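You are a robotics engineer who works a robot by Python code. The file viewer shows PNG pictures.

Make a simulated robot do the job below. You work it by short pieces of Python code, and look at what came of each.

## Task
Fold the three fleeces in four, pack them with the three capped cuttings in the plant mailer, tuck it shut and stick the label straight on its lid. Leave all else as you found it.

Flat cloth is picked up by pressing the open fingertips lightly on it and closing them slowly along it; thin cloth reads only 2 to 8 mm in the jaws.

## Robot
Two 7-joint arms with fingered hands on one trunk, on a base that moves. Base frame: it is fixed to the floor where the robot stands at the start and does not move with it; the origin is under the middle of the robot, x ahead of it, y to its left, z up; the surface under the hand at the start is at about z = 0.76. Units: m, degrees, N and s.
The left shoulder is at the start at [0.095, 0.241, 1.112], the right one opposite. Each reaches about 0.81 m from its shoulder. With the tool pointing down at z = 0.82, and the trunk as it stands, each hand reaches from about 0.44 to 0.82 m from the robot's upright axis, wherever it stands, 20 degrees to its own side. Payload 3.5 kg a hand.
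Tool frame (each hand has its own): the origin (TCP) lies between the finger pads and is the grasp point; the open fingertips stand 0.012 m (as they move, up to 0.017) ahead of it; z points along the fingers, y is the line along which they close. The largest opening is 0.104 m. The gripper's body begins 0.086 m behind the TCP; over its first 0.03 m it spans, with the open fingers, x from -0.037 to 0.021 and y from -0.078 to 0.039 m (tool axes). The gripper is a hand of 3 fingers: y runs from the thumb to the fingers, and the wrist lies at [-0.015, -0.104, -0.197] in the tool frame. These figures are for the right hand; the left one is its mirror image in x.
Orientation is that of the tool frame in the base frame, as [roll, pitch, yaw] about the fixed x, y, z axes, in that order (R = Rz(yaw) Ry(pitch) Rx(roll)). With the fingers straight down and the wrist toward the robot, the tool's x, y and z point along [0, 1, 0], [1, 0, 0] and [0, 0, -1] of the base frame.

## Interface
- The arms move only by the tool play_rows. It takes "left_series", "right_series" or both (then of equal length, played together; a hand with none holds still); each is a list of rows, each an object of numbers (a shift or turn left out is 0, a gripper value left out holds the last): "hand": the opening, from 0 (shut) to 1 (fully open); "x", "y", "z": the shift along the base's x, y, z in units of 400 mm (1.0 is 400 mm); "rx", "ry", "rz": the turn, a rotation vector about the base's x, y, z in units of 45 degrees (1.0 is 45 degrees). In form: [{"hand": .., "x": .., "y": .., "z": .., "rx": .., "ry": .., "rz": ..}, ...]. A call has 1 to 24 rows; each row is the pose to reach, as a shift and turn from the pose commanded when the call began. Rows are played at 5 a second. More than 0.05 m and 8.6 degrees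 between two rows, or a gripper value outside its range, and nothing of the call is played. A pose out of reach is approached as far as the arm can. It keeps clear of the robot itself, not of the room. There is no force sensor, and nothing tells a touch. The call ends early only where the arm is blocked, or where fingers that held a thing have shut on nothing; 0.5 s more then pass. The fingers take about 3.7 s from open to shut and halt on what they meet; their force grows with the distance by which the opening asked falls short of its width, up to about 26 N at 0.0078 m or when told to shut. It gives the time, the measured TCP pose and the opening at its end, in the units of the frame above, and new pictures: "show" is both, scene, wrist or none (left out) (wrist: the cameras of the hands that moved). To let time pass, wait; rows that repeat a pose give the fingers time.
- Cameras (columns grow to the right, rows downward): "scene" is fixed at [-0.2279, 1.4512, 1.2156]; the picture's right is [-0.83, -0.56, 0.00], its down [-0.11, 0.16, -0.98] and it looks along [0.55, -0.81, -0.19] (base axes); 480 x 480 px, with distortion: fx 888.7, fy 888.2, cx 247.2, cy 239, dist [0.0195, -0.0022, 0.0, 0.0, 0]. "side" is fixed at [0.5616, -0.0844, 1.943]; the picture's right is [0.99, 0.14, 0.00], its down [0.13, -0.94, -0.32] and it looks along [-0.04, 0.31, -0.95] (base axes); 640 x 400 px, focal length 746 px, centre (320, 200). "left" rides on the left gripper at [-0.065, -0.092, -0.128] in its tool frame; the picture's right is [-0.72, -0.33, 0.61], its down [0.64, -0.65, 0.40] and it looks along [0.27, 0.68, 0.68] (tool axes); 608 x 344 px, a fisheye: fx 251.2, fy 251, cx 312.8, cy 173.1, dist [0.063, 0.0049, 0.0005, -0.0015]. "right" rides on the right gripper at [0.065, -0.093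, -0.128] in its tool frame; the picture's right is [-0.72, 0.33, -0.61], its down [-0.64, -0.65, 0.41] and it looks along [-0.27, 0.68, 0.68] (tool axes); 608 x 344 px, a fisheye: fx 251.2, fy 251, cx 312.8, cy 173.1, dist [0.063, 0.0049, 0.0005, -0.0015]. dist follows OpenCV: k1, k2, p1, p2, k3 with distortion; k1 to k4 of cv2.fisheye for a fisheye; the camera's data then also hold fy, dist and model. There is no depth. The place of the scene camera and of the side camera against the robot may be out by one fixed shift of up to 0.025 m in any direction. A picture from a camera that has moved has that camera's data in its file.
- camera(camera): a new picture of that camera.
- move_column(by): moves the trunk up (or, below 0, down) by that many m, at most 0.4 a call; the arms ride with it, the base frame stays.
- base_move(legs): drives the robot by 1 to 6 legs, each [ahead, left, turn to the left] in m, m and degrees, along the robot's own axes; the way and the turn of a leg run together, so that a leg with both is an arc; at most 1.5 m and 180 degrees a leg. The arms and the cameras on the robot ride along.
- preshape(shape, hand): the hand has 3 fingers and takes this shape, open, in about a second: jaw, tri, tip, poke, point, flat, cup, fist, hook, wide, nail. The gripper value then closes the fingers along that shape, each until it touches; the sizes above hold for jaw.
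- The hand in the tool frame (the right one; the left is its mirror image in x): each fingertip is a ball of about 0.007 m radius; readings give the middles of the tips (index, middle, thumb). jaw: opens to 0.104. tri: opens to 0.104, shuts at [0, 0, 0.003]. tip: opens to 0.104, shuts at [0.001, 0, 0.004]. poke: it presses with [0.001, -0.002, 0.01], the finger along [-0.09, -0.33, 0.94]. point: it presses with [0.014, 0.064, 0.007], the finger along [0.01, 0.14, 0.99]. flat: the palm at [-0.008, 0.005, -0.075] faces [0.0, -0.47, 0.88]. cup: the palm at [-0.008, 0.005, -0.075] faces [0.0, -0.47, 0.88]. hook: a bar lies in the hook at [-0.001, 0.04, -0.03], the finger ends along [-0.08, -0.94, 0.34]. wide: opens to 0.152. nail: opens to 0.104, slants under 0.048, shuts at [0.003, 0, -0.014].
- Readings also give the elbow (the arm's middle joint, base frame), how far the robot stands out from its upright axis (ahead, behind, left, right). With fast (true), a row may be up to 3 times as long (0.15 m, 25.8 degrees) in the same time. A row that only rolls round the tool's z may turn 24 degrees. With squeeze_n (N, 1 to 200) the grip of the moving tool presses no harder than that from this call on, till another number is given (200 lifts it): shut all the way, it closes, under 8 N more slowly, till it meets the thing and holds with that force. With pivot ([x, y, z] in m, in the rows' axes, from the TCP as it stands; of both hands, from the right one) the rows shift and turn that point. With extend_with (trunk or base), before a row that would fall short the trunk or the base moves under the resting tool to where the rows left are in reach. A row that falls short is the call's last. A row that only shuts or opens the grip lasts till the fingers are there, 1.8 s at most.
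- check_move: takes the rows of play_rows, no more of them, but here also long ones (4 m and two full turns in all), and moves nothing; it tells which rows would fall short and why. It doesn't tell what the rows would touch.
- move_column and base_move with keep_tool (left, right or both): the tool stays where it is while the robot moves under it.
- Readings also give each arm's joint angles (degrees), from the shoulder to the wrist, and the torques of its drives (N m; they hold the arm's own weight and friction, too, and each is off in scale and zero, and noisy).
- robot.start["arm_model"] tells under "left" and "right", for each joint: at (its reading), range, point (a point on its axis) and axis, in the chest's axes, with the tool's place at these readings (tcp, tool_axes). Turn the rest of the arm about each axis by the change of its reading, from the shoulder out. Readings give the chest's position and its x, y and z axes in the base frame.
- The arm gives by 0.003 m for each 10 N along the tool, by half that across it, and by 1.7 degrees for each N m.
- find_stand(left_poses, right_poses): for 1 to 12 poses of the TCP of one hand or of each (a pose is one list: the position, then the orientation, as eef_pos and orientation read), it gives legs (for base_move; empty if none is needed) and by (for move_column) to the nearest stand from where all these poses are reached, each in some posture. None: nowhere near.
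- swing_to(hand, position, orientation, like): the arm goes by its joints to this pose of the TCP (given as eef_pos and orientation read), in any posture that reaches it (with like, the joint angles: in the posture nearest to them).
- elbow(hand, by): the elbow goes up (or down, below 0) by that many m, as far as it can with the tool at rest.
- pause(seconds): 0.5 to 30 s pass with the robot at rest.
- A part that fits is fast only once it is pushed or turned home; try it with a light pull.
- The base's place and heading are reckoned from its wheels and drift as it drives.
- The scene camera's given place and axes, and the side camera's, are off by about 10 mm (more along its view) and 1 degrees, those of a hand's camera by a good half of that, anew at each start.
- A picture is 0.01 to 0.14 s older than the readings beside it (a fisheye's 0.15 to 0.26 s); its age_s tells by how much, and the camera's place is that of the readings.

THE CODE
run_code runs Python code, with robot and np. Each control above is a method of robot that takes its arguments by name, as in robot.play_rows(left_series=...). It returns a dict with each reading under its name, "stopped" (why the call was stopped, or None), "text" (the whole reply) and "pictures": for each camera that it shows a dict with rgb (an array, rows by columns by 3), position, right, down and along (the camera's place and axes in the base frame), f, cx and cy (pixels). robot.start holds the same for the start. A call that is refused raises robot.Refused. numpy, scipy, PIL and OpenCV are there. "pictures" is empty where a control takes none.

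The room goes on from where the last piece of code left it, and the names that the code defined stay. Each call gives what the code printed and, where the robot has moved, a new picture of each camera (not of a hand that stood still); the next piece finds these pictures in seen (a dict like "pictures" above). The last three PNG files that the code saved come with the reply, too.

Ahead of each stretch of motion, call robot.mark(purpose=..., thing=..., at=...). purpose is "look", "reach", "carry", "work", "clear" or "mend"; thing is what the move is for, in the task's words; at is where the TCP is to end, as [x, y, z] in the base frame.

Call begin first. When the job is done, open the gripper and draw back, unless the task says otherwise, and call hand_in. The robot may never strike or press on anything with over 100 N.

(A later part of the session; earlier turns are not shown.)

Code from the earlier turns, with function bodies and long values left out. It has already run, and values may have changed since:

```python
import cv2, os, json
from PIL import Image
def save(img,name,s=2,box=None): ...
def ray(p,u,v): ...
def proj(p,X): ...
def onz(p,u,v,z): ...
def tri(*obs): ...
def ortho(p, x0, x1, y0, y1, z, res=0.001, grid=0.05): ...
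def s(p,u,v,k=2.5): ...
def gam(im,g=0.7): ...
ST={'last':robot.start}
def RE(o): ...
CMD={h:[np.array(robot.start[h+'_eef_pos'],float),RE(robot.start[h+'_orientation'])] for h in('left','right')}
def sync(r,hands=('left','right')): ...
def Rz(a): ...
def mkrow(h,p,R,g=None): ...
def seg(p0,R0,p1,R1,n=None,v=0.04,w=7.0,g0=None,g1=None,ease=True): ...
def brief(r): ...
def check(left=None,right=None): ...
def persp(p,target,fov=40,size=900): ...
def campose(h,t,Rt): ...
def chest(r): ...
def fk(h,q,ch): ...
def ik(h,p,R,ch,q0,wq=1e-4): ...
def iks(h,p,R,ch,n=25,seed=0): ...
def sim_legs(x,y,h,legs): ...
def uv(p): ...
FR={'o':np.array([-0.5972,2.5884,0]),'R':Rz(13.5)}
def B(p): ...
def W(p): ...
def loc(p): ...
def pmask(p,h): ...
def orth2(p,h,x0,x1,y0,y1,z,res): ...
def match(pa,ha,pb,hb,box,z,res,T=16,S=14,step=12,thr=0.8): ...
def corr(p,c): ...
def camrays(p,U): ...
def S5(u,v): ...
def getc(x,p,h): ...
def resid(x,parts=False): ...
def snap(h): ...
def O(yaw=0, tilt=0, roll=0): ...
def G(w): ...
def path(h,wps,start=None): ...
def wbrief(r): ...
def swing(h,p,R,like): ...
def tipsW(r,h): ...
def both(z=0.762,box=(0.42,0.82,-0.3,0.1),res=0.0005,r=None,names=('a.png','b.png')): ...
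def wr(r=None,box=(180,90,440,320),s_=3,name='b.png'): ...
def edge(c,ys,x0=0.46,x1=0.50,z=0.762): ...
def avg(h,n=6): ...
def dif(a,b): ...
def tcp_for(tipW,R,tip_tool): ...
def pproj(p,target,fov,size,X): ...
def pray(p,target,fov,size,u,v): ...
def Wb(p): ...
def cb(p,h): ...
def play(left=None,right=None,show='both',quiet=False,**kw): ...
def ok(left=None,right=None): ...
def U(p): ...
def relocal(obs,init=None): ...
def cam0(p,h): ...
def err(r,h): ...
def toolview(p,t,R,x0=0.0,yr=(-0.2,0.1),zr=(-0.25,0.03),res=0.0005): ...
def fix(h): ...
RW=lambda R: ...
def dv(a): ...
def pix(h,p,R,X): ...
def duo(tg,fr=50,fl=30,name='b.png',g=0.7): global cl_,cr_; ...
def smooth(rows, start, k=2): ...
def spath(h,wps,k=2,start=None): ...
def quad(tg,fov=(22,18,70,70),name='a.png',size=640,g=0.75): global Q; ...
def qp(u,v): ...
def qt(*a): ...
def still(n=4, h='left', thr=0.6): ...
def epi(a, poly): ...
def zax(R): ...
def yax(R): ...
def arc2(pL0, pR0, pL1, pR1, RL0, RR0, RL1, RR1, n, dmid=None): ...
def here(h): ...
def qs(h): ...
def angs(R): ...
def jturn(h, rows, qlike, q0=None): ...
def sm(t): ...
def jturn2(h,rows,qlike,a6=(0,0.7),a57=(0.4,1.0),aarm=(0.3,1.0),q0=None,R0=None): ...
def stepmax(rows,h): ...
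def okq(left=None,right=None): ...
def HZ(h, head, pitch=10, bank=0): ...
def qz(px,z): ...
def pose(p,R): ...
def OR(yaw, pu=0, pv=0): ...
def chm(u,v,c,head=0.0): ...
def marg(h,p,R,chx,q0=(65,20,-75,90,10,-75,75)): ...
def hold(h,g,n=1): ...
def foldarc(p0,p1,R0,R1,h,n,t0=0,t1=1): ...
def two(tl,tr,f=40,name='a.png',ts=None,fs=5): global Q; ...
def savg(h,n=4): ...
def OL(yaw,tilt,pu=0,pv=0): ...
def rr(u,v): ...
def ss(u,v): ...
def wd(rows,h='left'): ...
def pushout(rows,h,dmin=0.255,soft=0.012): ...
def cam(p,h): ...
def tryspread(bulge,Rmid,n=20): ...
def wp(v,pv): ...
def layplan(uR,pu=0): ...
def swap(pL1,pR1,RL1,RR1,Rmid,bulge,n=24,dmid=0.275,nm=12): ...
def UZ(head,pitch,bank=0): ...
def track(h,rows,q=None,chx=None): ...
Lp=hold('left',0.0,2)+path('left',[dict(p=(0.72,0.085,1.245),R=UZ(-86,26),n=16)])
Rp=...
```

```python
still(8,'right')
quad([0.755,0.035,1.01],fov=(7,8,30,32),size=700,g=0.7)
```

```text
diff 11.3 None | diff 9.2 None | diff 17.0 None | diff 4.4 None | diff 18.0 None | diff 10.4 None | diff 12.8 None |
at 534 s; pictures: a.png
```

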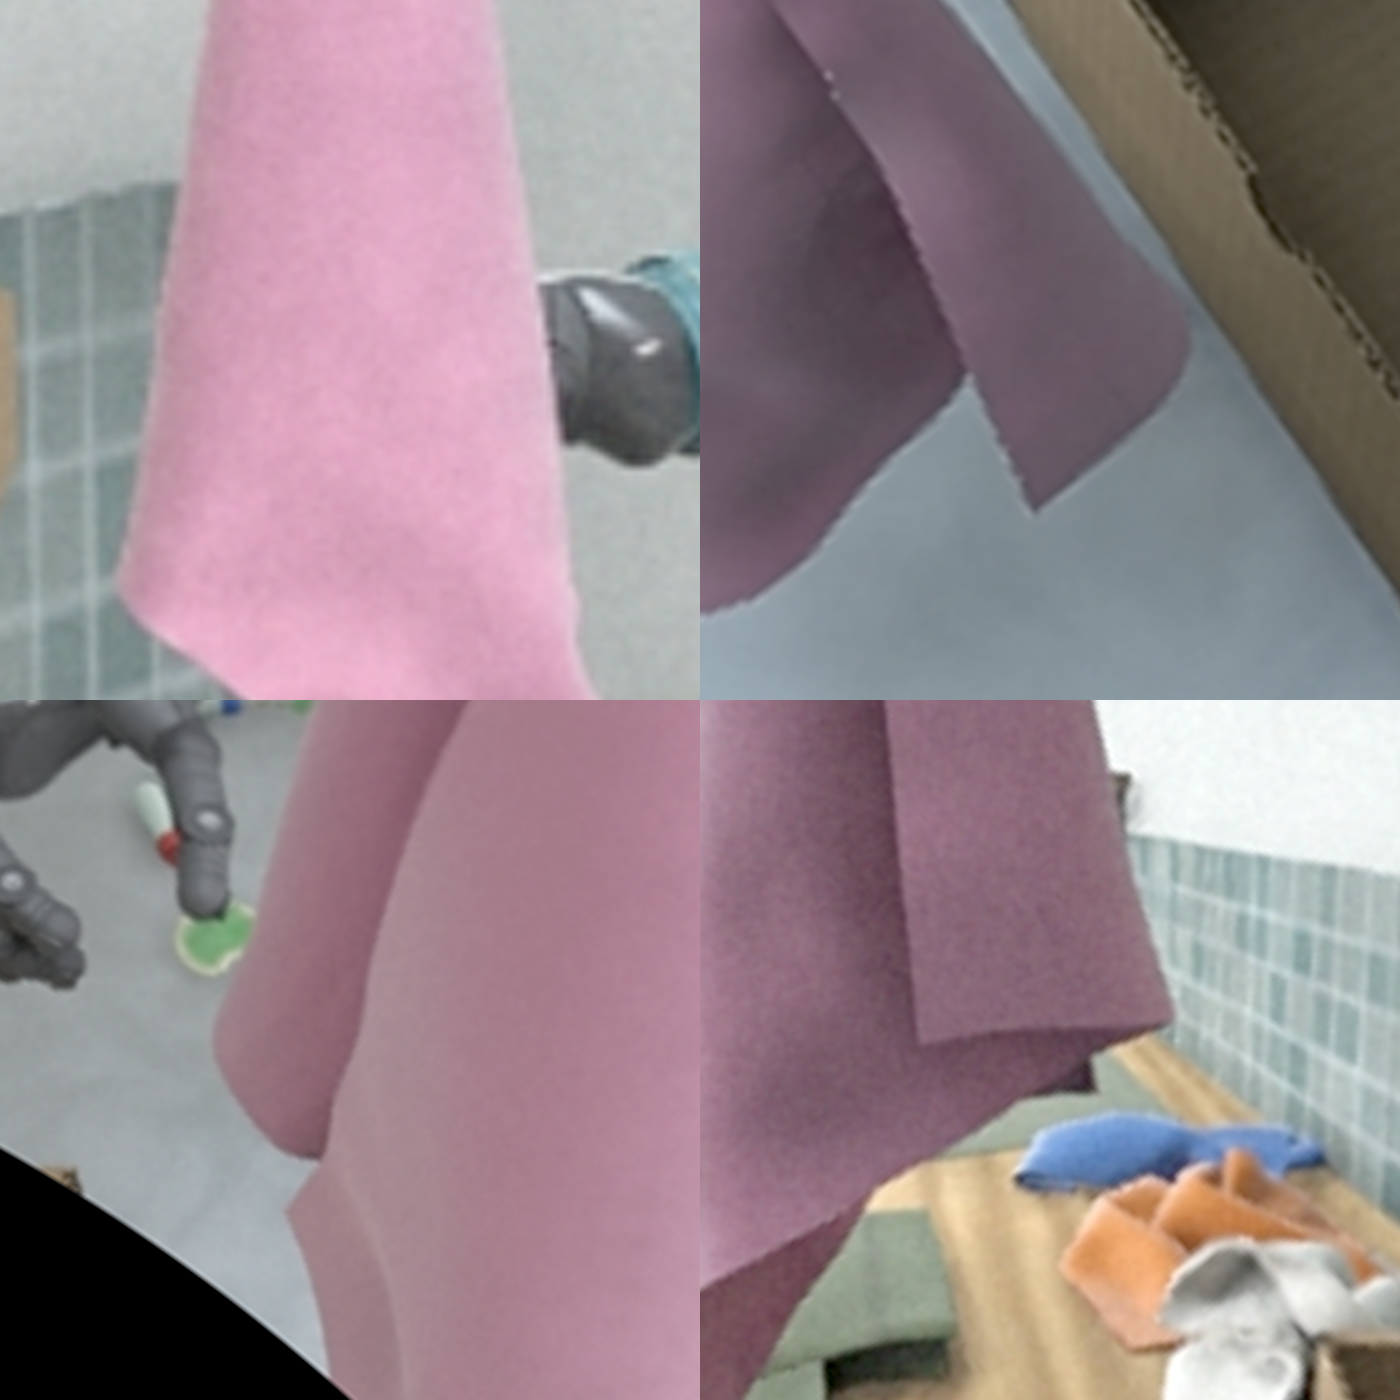

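```python
print('Q',qt((1035,513),(920,1043)))
def best(a,cands): return min((qt(a,c) for c in cands),key=lambda x:x[1][0])
def poly(pts,n=25):
    pts=np.array(pts,float); return [tuple(pts[i]+(pts[i+1]-pts[i])*t) for i in range(len(pts)-1) for t in np.linspace(0,1,n)]
flap=poly([(920,1043),(1050,1028),(1170,1020)]); main=poly([(1170,1020),(1095,1055),(1020,1100),(880,1185),(700,1285)])
for a in ((1100,465),(1160,410)): print('flap hem',best(a,flap))
for a in ((965,378),(900,445),(820,545)): print('main hem',best(a,main))
print('up hem',best((950,330),poly([(920,1043),(885,700)])))
print("Q'",qt((288,1213),(1098,1092)))
```

```text
Q (array([0.7273, 0.0107, 1.0175]), [0.0002, 0.0002])
flap hem (array([0.7428, 0.0086, 1.0192]), [0.0002, 0.0002])
flap hem (array([0.759 , 0.0083, 1.0202]), [0.0001, 0.0001])
main hem (array([0.743 , 0.0472, 0.9919]), [0.0001, 0.0001])
main hem (array([0.7263, 0.0488, 0.9818]), [0.0001, 0.0001])
main hem (array([0.7023, 0.0479, 0.9692]), [0.0002, 0.0002])
up hem (array([0.725 , 0.0321, 1.079 ]), [0.0017, 0.0017])
Q' (array([0.7743, 0.0653, 0.9926]), [0.0026, 0.0026])
at 534 s; pictures: none, as the robot has not moved
```

```python
print(best((330,1400),poly([(130,520),(120,590),(160,635),(250,700)])), best((312,1290),poly([(1098,1092),(1040,1095),(1010,1100)])))
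print('pleat bottom',best((310,1158),main), best((240,1100),main), best((215,1040),flap))
cl=savg('left',4); cr=savg('right',4)
Image.fromarray(np.concatenate([gam(persp(cl,[0.775,0.07,1.0],22,800),1.0),gam(persp(cr,[0.775,0.06,1.0],18,800),0.6)],1)).save('a.png')
```

```text
Traceback (most recent call last):
  File "code241", line 2, in best
    def best(a,cands): return min((qt(a,c) for c in cands),key=lambda x:x[1][0])
                              ~~~^^^^^^^^^^^^^^^^^^^^^^^^^^^^^^^^^^^^^^^^^^^^^^^
  File "code241", line 2, in <genexpr>
    def best(a,cands): return min((qt(a,c) for c in cands),key=lambda x:x[1][0])
                                   ~~^^^^^
  File "code70", line 32, in qt
    def qt(*a): return tri(*[qp(*x) for x in a])
                             ~~^^^^
  File "code70", line 30, in qp
    n=Q['size'];h=[['scene','side'],['left','right']][int(v//n)][int(u//n)];c,f=Q[h]
                  ~~~~~~~~~~~~~~~~~~~~~~~~~~~~~~~~~~~^^^^^^^^^^^
IndexError: list index out of range
at 534 s; pictures: none, as the robot has not moved
```

```python
print(best((329,1395),poly([(130,520),(120,590),(160,635),(245,695)])), best((312,1290),poly([(1098,1092),(1040,1095),(1010,1100)])))
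print('pleat bottom',best((310,1158),main), best((240,1100),main), best((215,1040),flap))
cl=savg('left',4); cr=savg('right',4)
Image.fromarray(np.concatenate([gam(persp(cl,[0.775,0.07,1.0],22,800),1.0),gam(persp(cr,[0.775,0.06,1.0],18,800),0.6)],1)).save('a.png')
```

```text
(array([0.7707, 0.0761, 0.9209]), [0.0001, 0.0001]) (array([0.7754, 0.083 , 0.988 ]), [0.0, 0.0])
pleat bottom (array([0.7701, 0.0587, 1.0034]), [0.0001, 0.0001]) (array([0.7829, 0.0461, 1.0128]), [0.0001, 0.0001]) (array([0.7826, 0.0313, 1.0164]), [0.0032, 0.0032])
at 534 s; pictures: a.png
```

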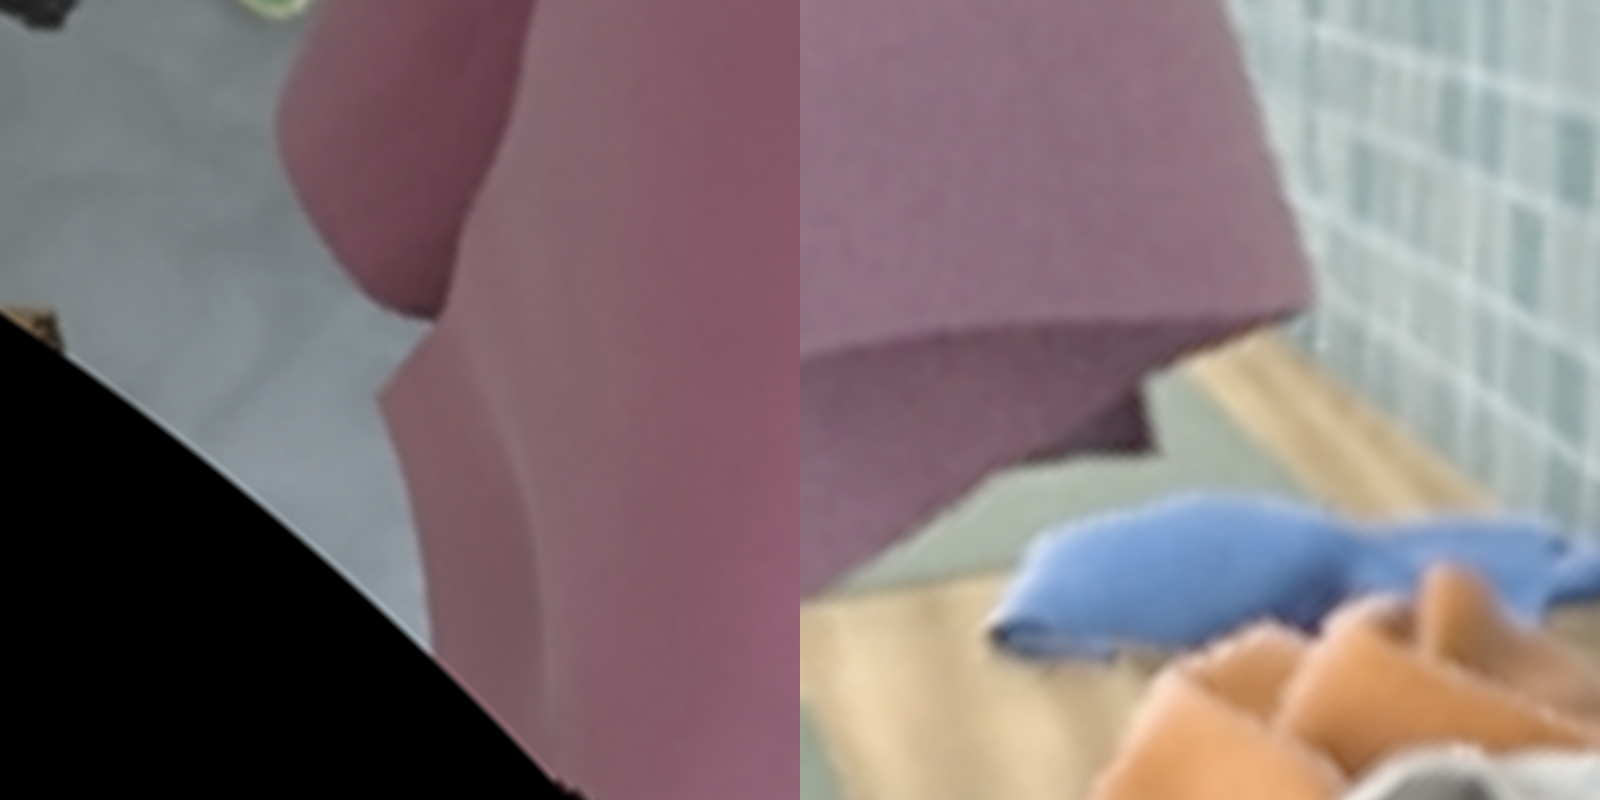

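```python
RQ=[HZ('right',26,8,b) for b in (12,-12) if FR['R'].inv().apply(HZ('right',26,8,b).apply([0,1,0]))[2]>0][0]
pQ=np.array([0.741,0.0145,1.0375]); g=G(0.03)
Rp=pushout(spath('right',[dict(p=(0.735,-0.065,1.005),R=HZ('right',62,10),n=7),dict(p=(0.69,0.0,1.036),R=RQ,n=8,g1=g)],k=2),'right',0.25,0.004)
print(np.round([W(x[0]) for x in Rp[::2]],3),stepmax(Rp,'right'))
Rx=Rp+path('right',[dict(p=pQ,n=3)],start=Rp[-1])
if ok(None,Rx):
    robot.mark(purpose='reach',thing='pink fleece',at=list(B(pQ)))
    r=play(None,Rp,show='none',quiet=True); wbrief(r); print(qs('right'))
    quad([0.725,0.015,1.03],fov=(7,8,30,40),size=640,g=0.7)
```

```text
[[ 0.786 -0.065  0.979]
 [ 0.769 -0.065  0.988]
 [ 0.752 -0.065  0.996]
 [ 0.736 -0.062  1.005]
 [ 0.726 -0.048  1.012]
 [ 0.715 -0.031  1.019]
 [ 0.701 -0.016  1.028]
 [ 0.69  -0.     1.036]] (5.4, np.float64(0.011))
  left W [0.72   0.0846 1.2451] err [ 0.0001 -0.0004  0.0001] w 0.0 tips [[-0.0076, 0.0015, 0.0041], [0.0102, 0.0041, 0.0067], [0.0033, -0.003, 0.0041]] tq [16.12, -0.2, 4.2, 0.4, 0.84, -0.31, 0.02] elb [0.58 0.35 1.22]
  right W [ 0.6898 -0.0005  1.0342] err [-0.0001 -0.0005 -0.0018] w 0.0272 tips [[0.0058, 0.0213, 0.0041], [-0.0109, 0.0221, 0.0035], [-0.0007, -0.0227, 0.002]] tq [7.59, -2.73, 3.13, 4.22, -0.45, 0.58, 0.06] elb [ 0.47 -0.24  0.88]
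[  41.3    9.2  -70.6  131.7  -58.9 -101.4  128.2]
at 538 s; pictures: scene, right, side, a.png
```

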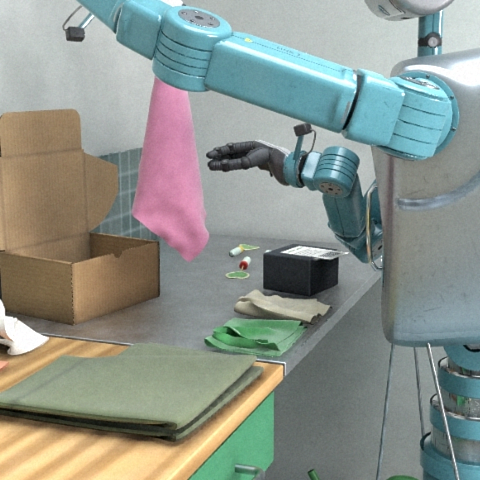

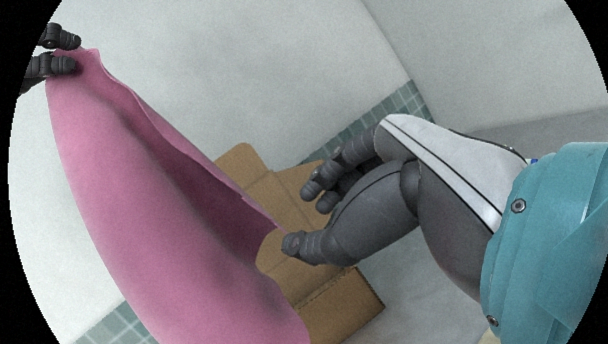

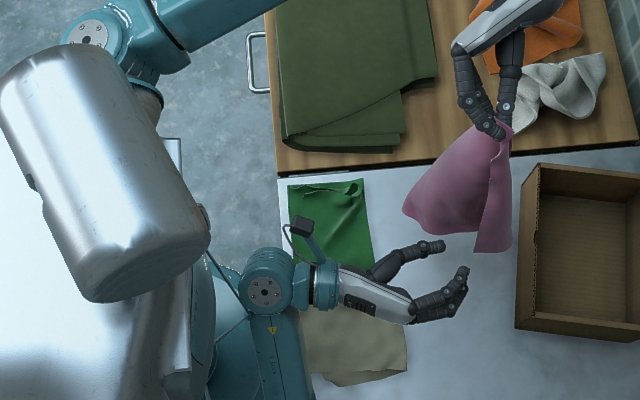

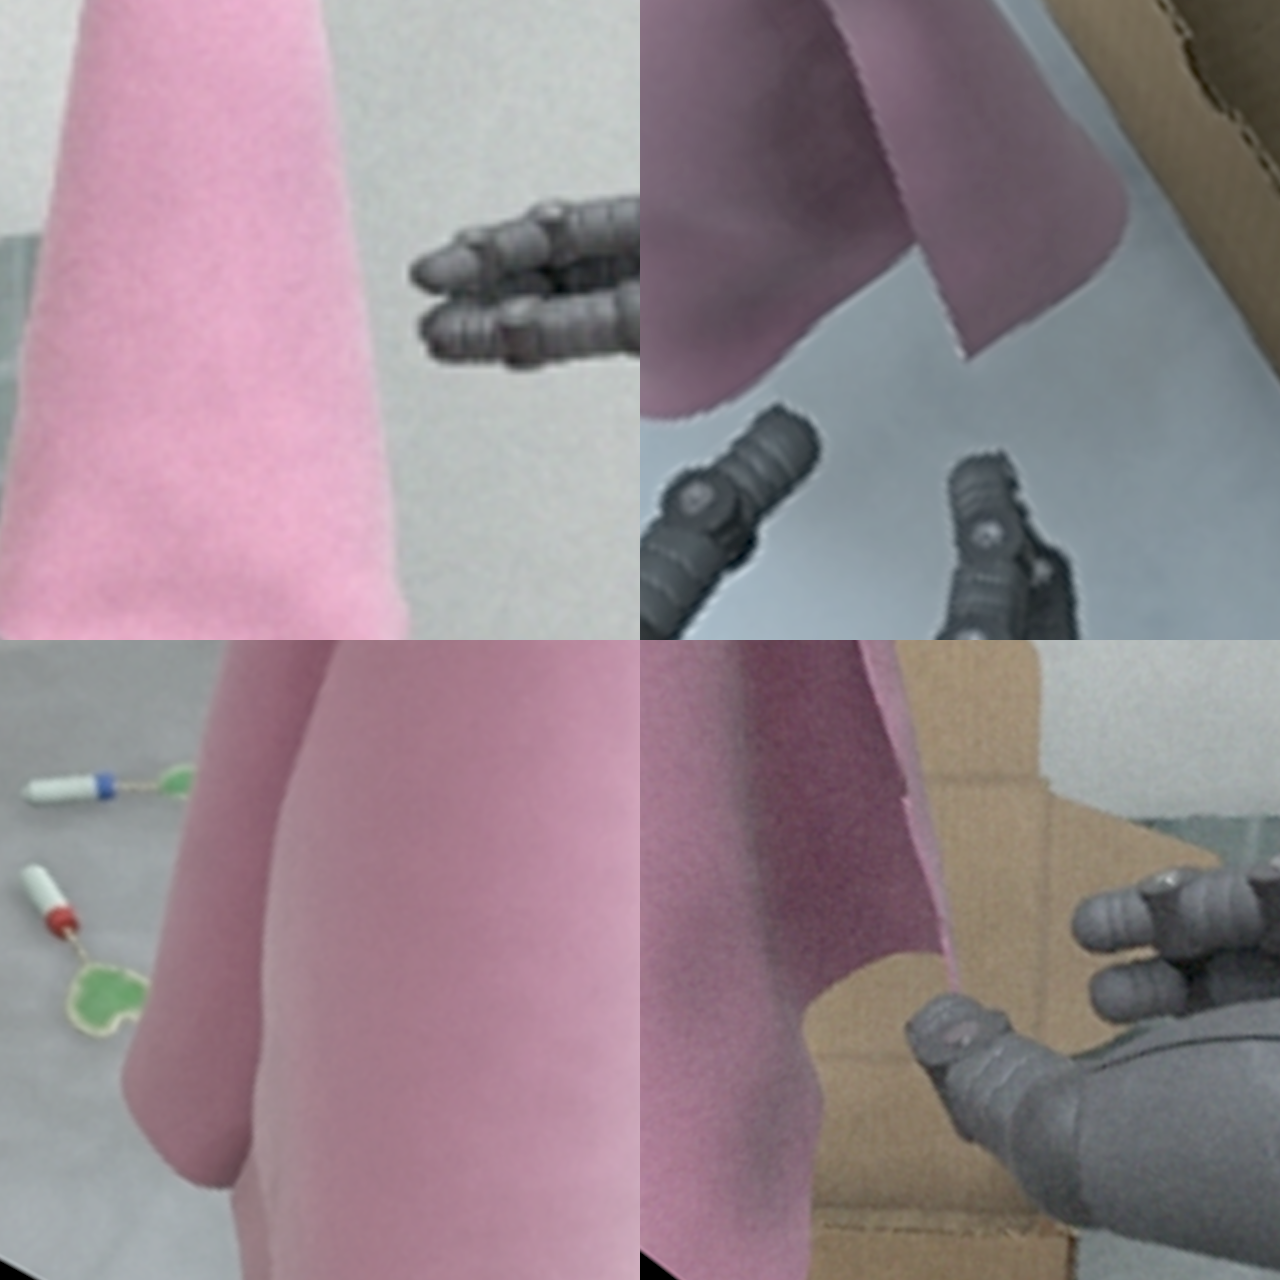

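```python
print('Q',qt((967,360),(962,1005)))
cs=savg('scene',4)
im=np.ascontiguousarray(gam(persp(cs,[0.52,-0.21,0.85],7,900),0.9))
for p in ((0.5117,-0.1662,0.835),(0.4943,-0.2401,0.835),(0.622,-0.1925,0.835),(0.6045,-0.2647,0.835)):
    x=pproj(cs,[0.52,-0.21,0.85],7,900,np.array(p)); cv2.circle(im,(int(x[0]),int(x[1])),4,(255,0,0),-1)
Image.fromarray(im).save('a.png')
```

```text
Q (array([0.7235, 0.0125, 1.0178]), [0.0022, 0.0022])
at 538 s; pictures: a.png
```

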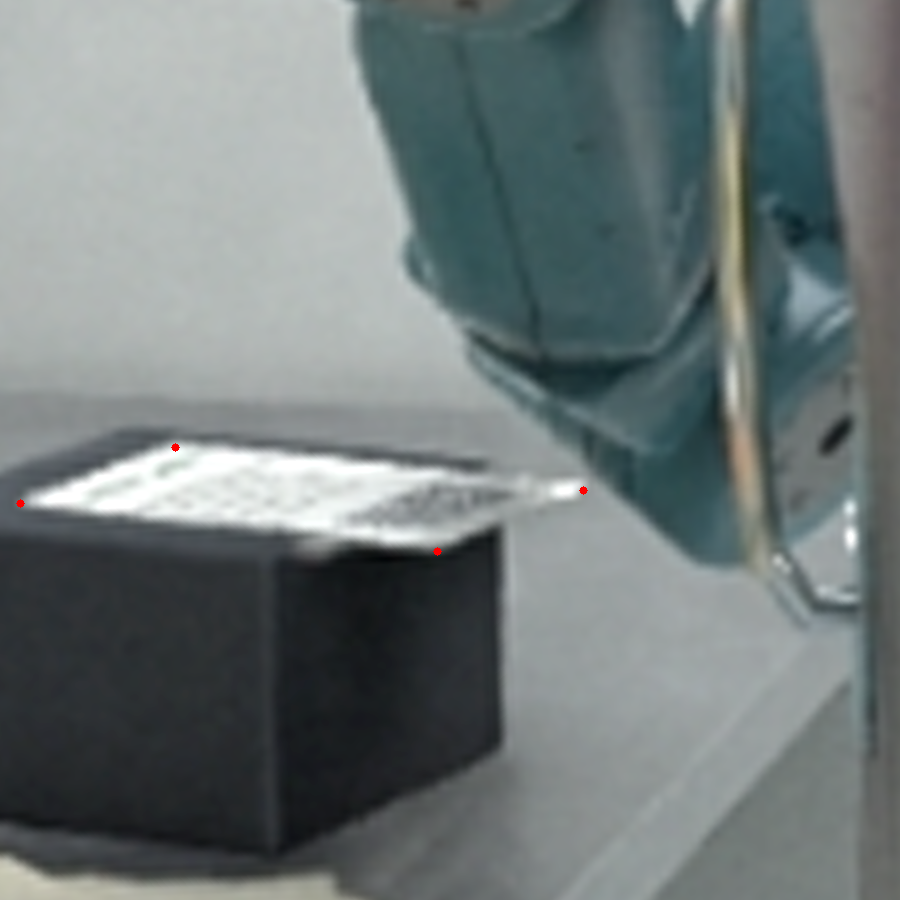

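```python
cL=[CMD['left'][0].copy(),CMD['left'][1]]; 
robot.mark(purpose='reach',thing='pink fleece',at=list(B(pQ)))
r=robot.move_column(by=0.07,keep_tool='both'); print(r['stopped']); sync(r); ST['last']=r; wbrief(r); print(qs('left'),qs('right'),r['chest position'])
Rx=path('right',[dict(p=pQ,R=RQ,n=5)])
for t in track('right',Rx)[::2]: print(np.round(t[2],3))
quad([0.725,0.015,1.03],fov=(24,8,30,40),size=640,g=0.7)
```

```text
None
  left W [0.7204 0.0849 1.2448] err [0. 0. 0.] w 0.0 tips [[-0.0076, 0.0015, 0.0041], [0.0102, 0.0041, 0.0067], [0.0033, -0.003, 0.0041]] tq [17.12, -0.66, 4.55, 0.35, 0.92, -0.15, 0.08] elb [0.56 0.36 1.26]
  right W [ 0.6901 -0.0002  1.0343] err [0. 0. 0.] w 0.0272 tips [[0.0058, 0.0213, 0.0041], [-0.0109, 0.0221, 0.0035], [-0.0007, -0.0227, 0.002]] tq [7.6, -2.86, 3.76, 4.58, -0.6, 0.21, -0.06] elb [ 0.43 -0.26  0.94]
[108.   22.8 -79.7  49.4 -19.2 104.4  30. ] [ 35.   14.4 -73.4 121.3 -59.5 -95.  143.3] [0.2329, 0.068, 1.2061]
[ 0.434 -0.262  0.944]
[ 0.446 -0.254  0.95 ]
[ 0.455 -0.247  0.955]
at 541 s; pictures: scene, side, a.png
```

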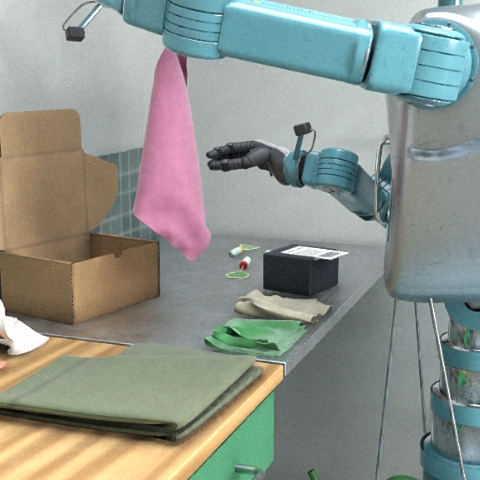

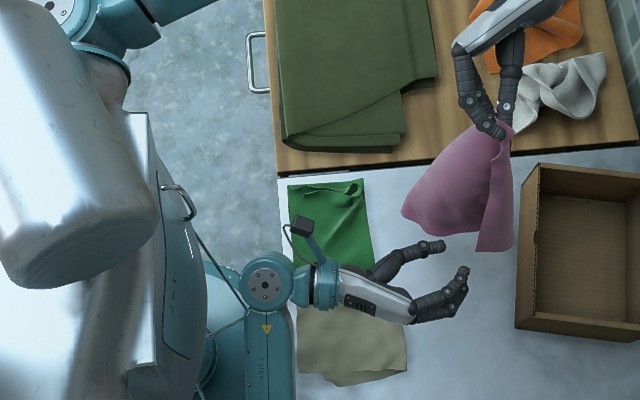

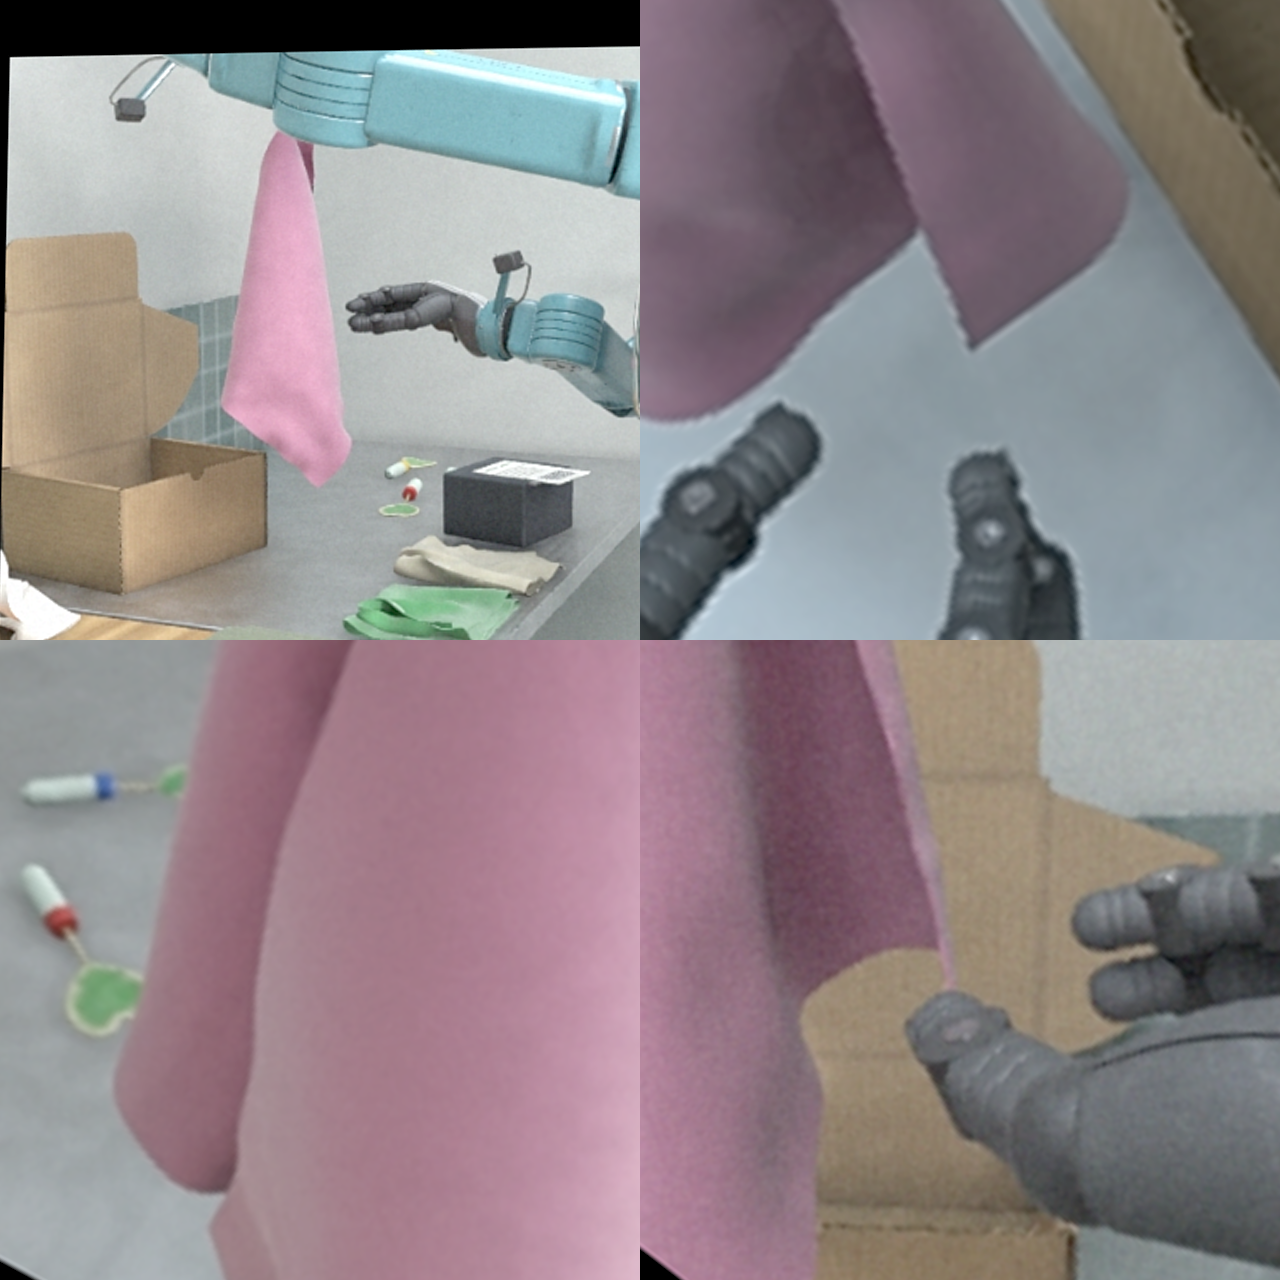

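```python
pQ=np.array([0.7415,0.016,1.039])
Rp=spath('right',[dict(p=(0.708,0.013,1.039),R=RQ,n=2),dict(p=pQ,n=5,ease=True)],k=1)
r=play(None,Rp,show='none',quiet=True); wbrief(r)
quad(pQ,fov=(24,7,30,36),size=560,g=0.7)
```

```text
left W [0.7202 0.0848 1.2452] err [-0.0002 -0.0001  0.0004] w 0.0 tips [[-0.0076, 0.0015, 0.0041], [0.0102, 0.0041, 0.0067], [0.0033, -0.003, 0.0041]] tq [17.09, -0.52, 4.41, 0.2, 0.9, -0.15, 0.04] elb [0.56 0.36 1.26]
  right W [0.7413 0.0158 1.0395] err [-0.0002 -0.0003  0.0005] w 0.0272 tips [[0.0058, 0.0213, 0.0041], [-0.0109, 0.0221, 0.0035], [-0.0007, -0.0227, 0.002]] tq [8.43, -3.64, 3.68, 3.91, -0.59, 0.31, 0.02] elb [ 0.45 -0.25  0.96]
at 543 s; pictures: scene, right, side, a.png
```

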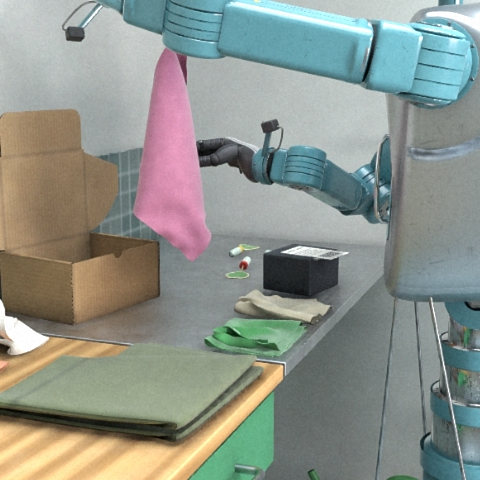

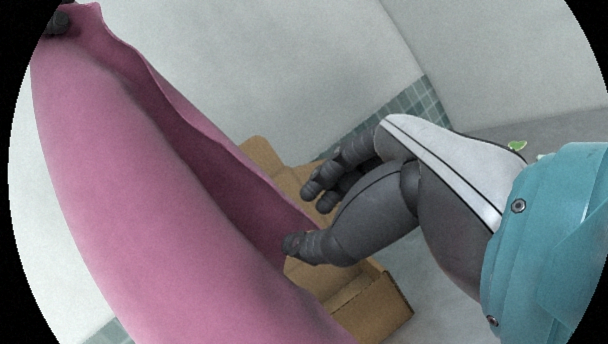

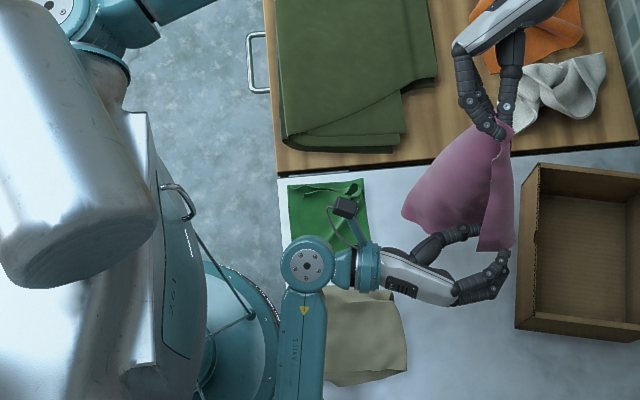

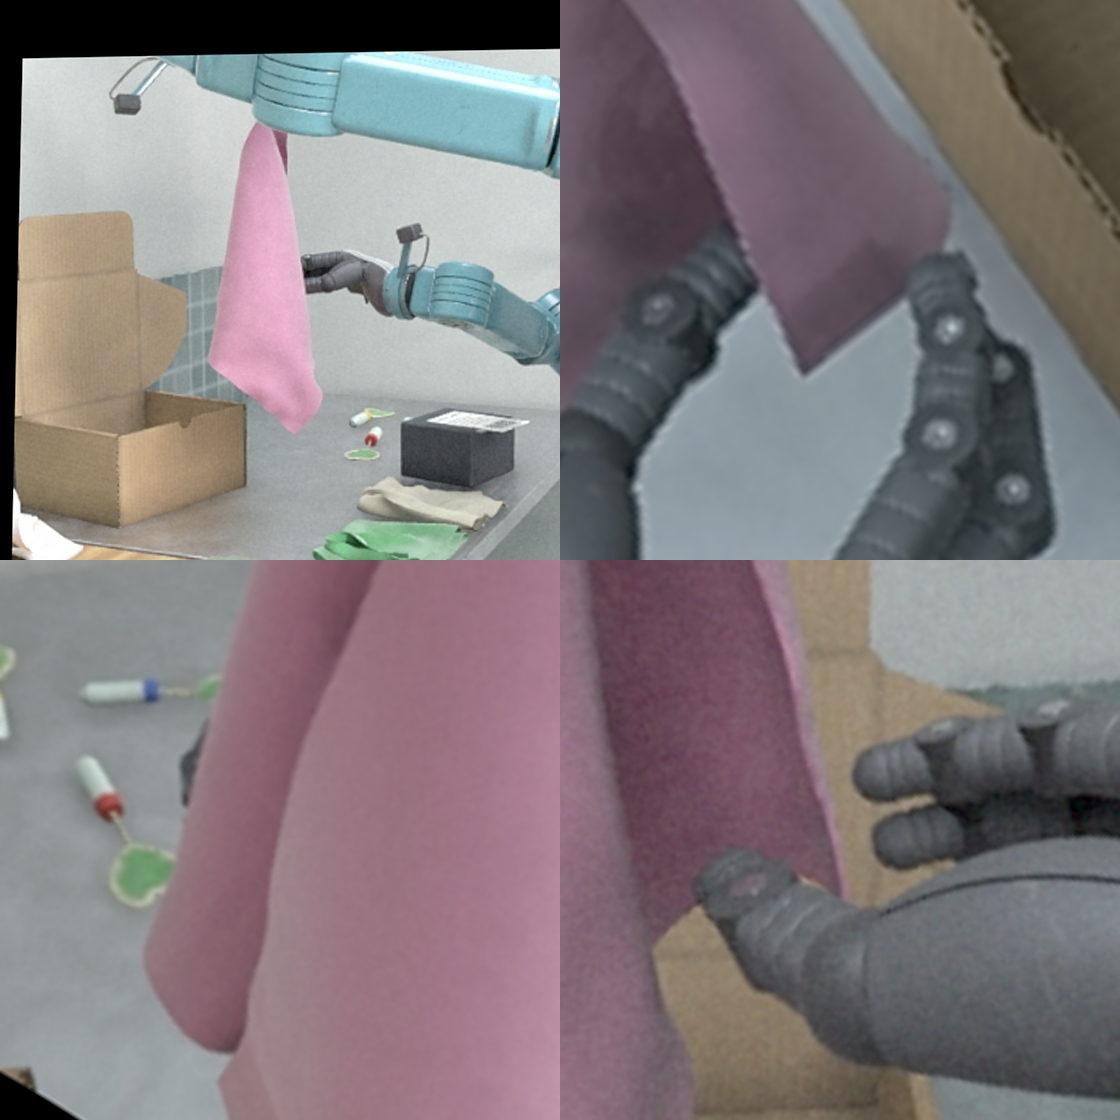

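```python
Rp=path('right',[dict(p=pQ+[0.001,0,-0.001],n=3,g0=G(0.027),g1=G(0.014),ease=False)]); Rp+=[(Rp[-1][0],Rp[-1][1],0.0)]*2
r=play(None,Rp,show='none',quiet=True,squeeze_n=15); wbrief(r)
print(np.linalg.norm(CMD['left'][0]-CMD['right'][0]))
def spread2(pL1,pR1,RL1,RR1,Rmid,bulge,n=20,dmid=0.2):
    L,R=arc2(here('left'),here('right'),pL1,pR1,CMD['left'][1],CMD['right'][1],RL1,RR1,n,dmid=dmid)
    Rs=[x[1] for x in spath('right',[dict(R=Rmid,n=n//2),dict(R=RR1,n=n-n//2)])]; Rs=Rs[:n-1]+[RR1]
    bl=lambda i:abs(np.sin(np.pi*(i+1)/n))**1.5
    return [(p+FR['R'].apply([0.4*bulge*bl(i),0,0]),Rr,None) for i,(p,Rr,g) in enumerate(L)],[(p+FR['R'].apply([bulge*bl(i),0,0]),Rs[i],None) for i,(p,_,g) in enumerate(R)]
L,R=spread2([0.70,0.19,1.115],[0.70,-0.02,1.115],UZ(-78,5),OL(0,12,0,5),OL(-10,0,50,25),0.02)
print(wd(L).max(),wd(R,'right').min(),stepmax(L,'left'),stepmax(R,'right'),okq(L,R),max(np.linalg.norm(a[0]-c[0]) for a,c in zip(L,R)))
quad(pQ,fov=(24,7,30,36),size=560,g=0.7)
```

```text
left W [0.7203 0.0848 1.2453] err [-0.0001 -0.0001  0.0005] w 0.0 tips [[-0.0076, 0.0015, 0.0041], [0.0102, 0.0041, 0.0067], [0.0033, -0.003, 0.0041]] tq [16.81, -0.54, 4.57, 0.19, 0.94, -0.18, 0.02] elb [0.56 0.36 1.26]
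  right W [0.7424 0.0162 1.0383] err [-0.0001  0.0002  0.0003] w 0.0 tips [[0.0114, -0.0007, 0.0026], [-0.0112, 0.0023, 0.004], [0.0002, -0.0063, 0.0027]] tq [8.48, -3.15, 3.63, 4.05, -0.64, 0.18, -0.02] elb [ 0.45 -0.24  0.96]
0.2190835861767836
0.548 0.296 (1.4, np.float64(0.01)) (4.6, np.float64(0.007)) (True, '') 0.21759270348254947
at 547 s; pictures: scene, right, side, a.png
```

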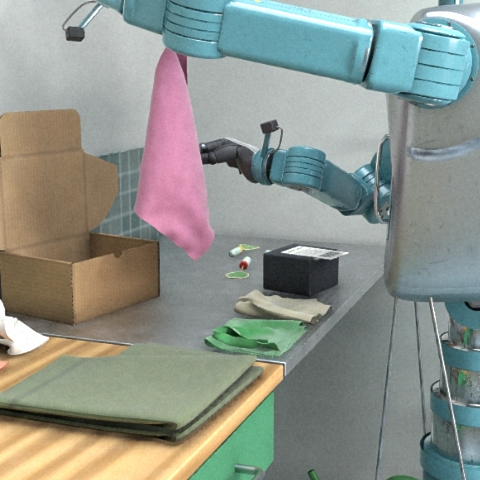

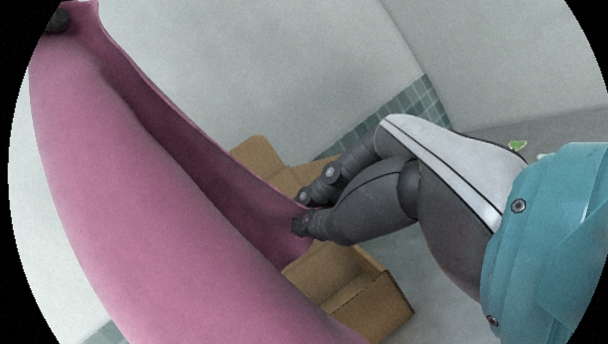

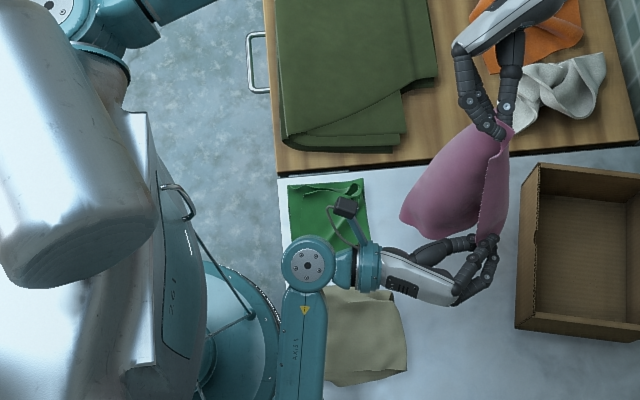

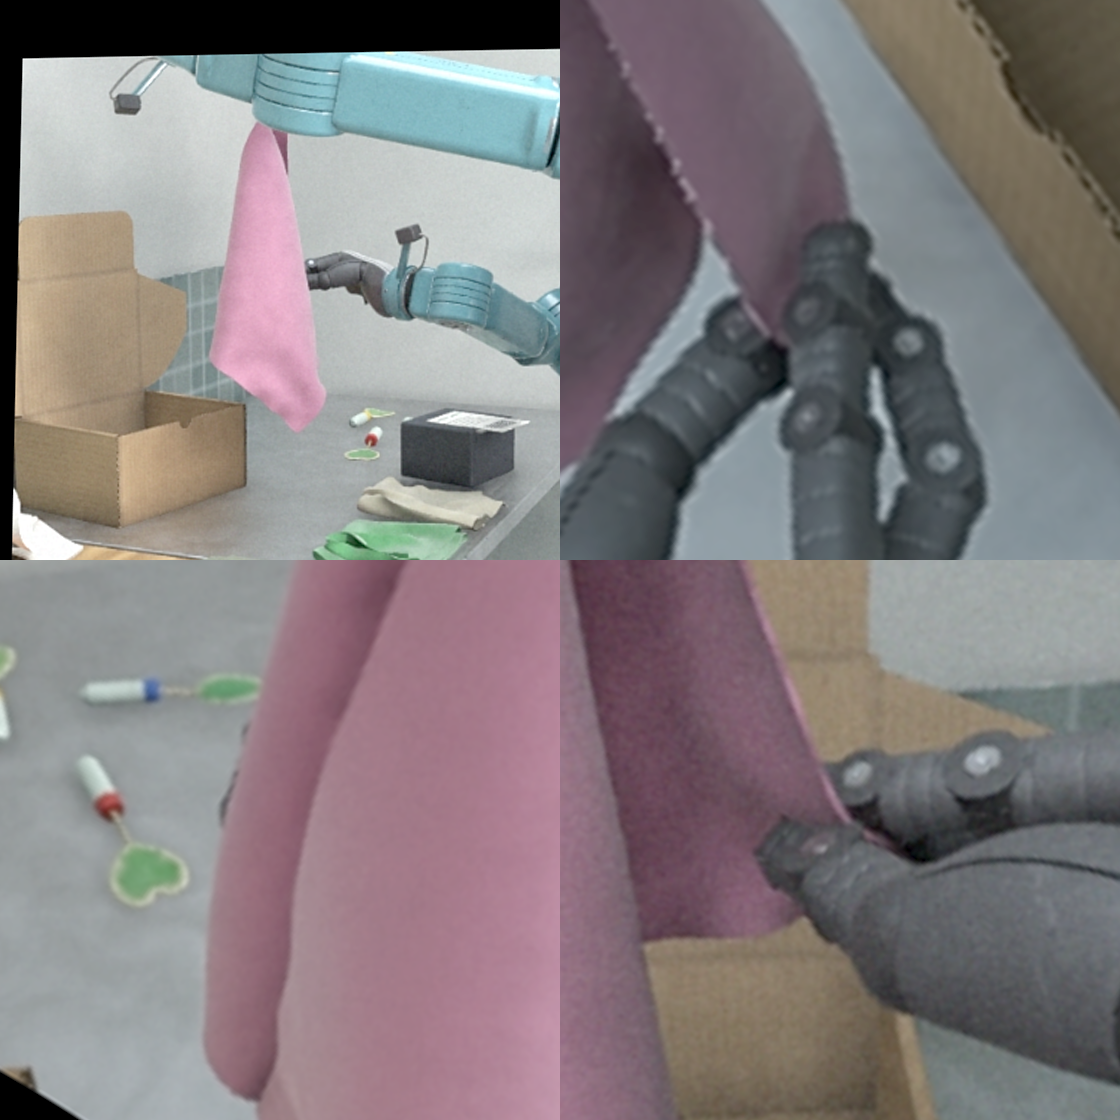

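```python
import inspect
print(here('left'),here('right'))
print(len(L),len(R))
```

```text
[0.7204 0.0849 1.2448] [0.7425 0.016  1.038 ]
20 20
at 547 s; pictures: none, as the robot has not moved
```

```python
robot.mark(purpose='work',thing='pink fleece',at=list(B([0.70,0.19,1.115])))
r=play(L,R,show='none',quiet=True)
wbrief(r)
quad([0.70,0.085,0.96],fov=(22,30,90,90))
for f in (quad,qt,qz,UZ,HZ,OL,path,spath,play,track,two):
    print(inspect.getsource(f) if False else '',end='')
```

```text
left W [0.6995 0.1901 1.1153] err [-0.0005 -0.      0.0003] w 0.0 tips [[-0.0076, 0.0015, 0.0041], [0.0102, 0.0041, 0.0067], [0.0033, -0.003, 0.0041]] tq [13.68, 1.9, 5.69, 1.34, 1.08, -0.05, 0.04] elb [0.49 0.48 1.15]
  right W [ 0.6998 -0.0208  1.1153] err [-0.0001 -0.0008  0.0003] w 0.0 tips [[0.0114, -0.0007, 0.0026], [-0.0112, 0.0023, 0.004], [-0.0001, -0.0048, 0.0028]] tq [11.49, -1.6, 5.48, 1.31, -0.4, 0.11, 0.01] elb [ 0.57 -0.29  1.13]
at 552 s; pictures: scene, right, left, side, a.png
```

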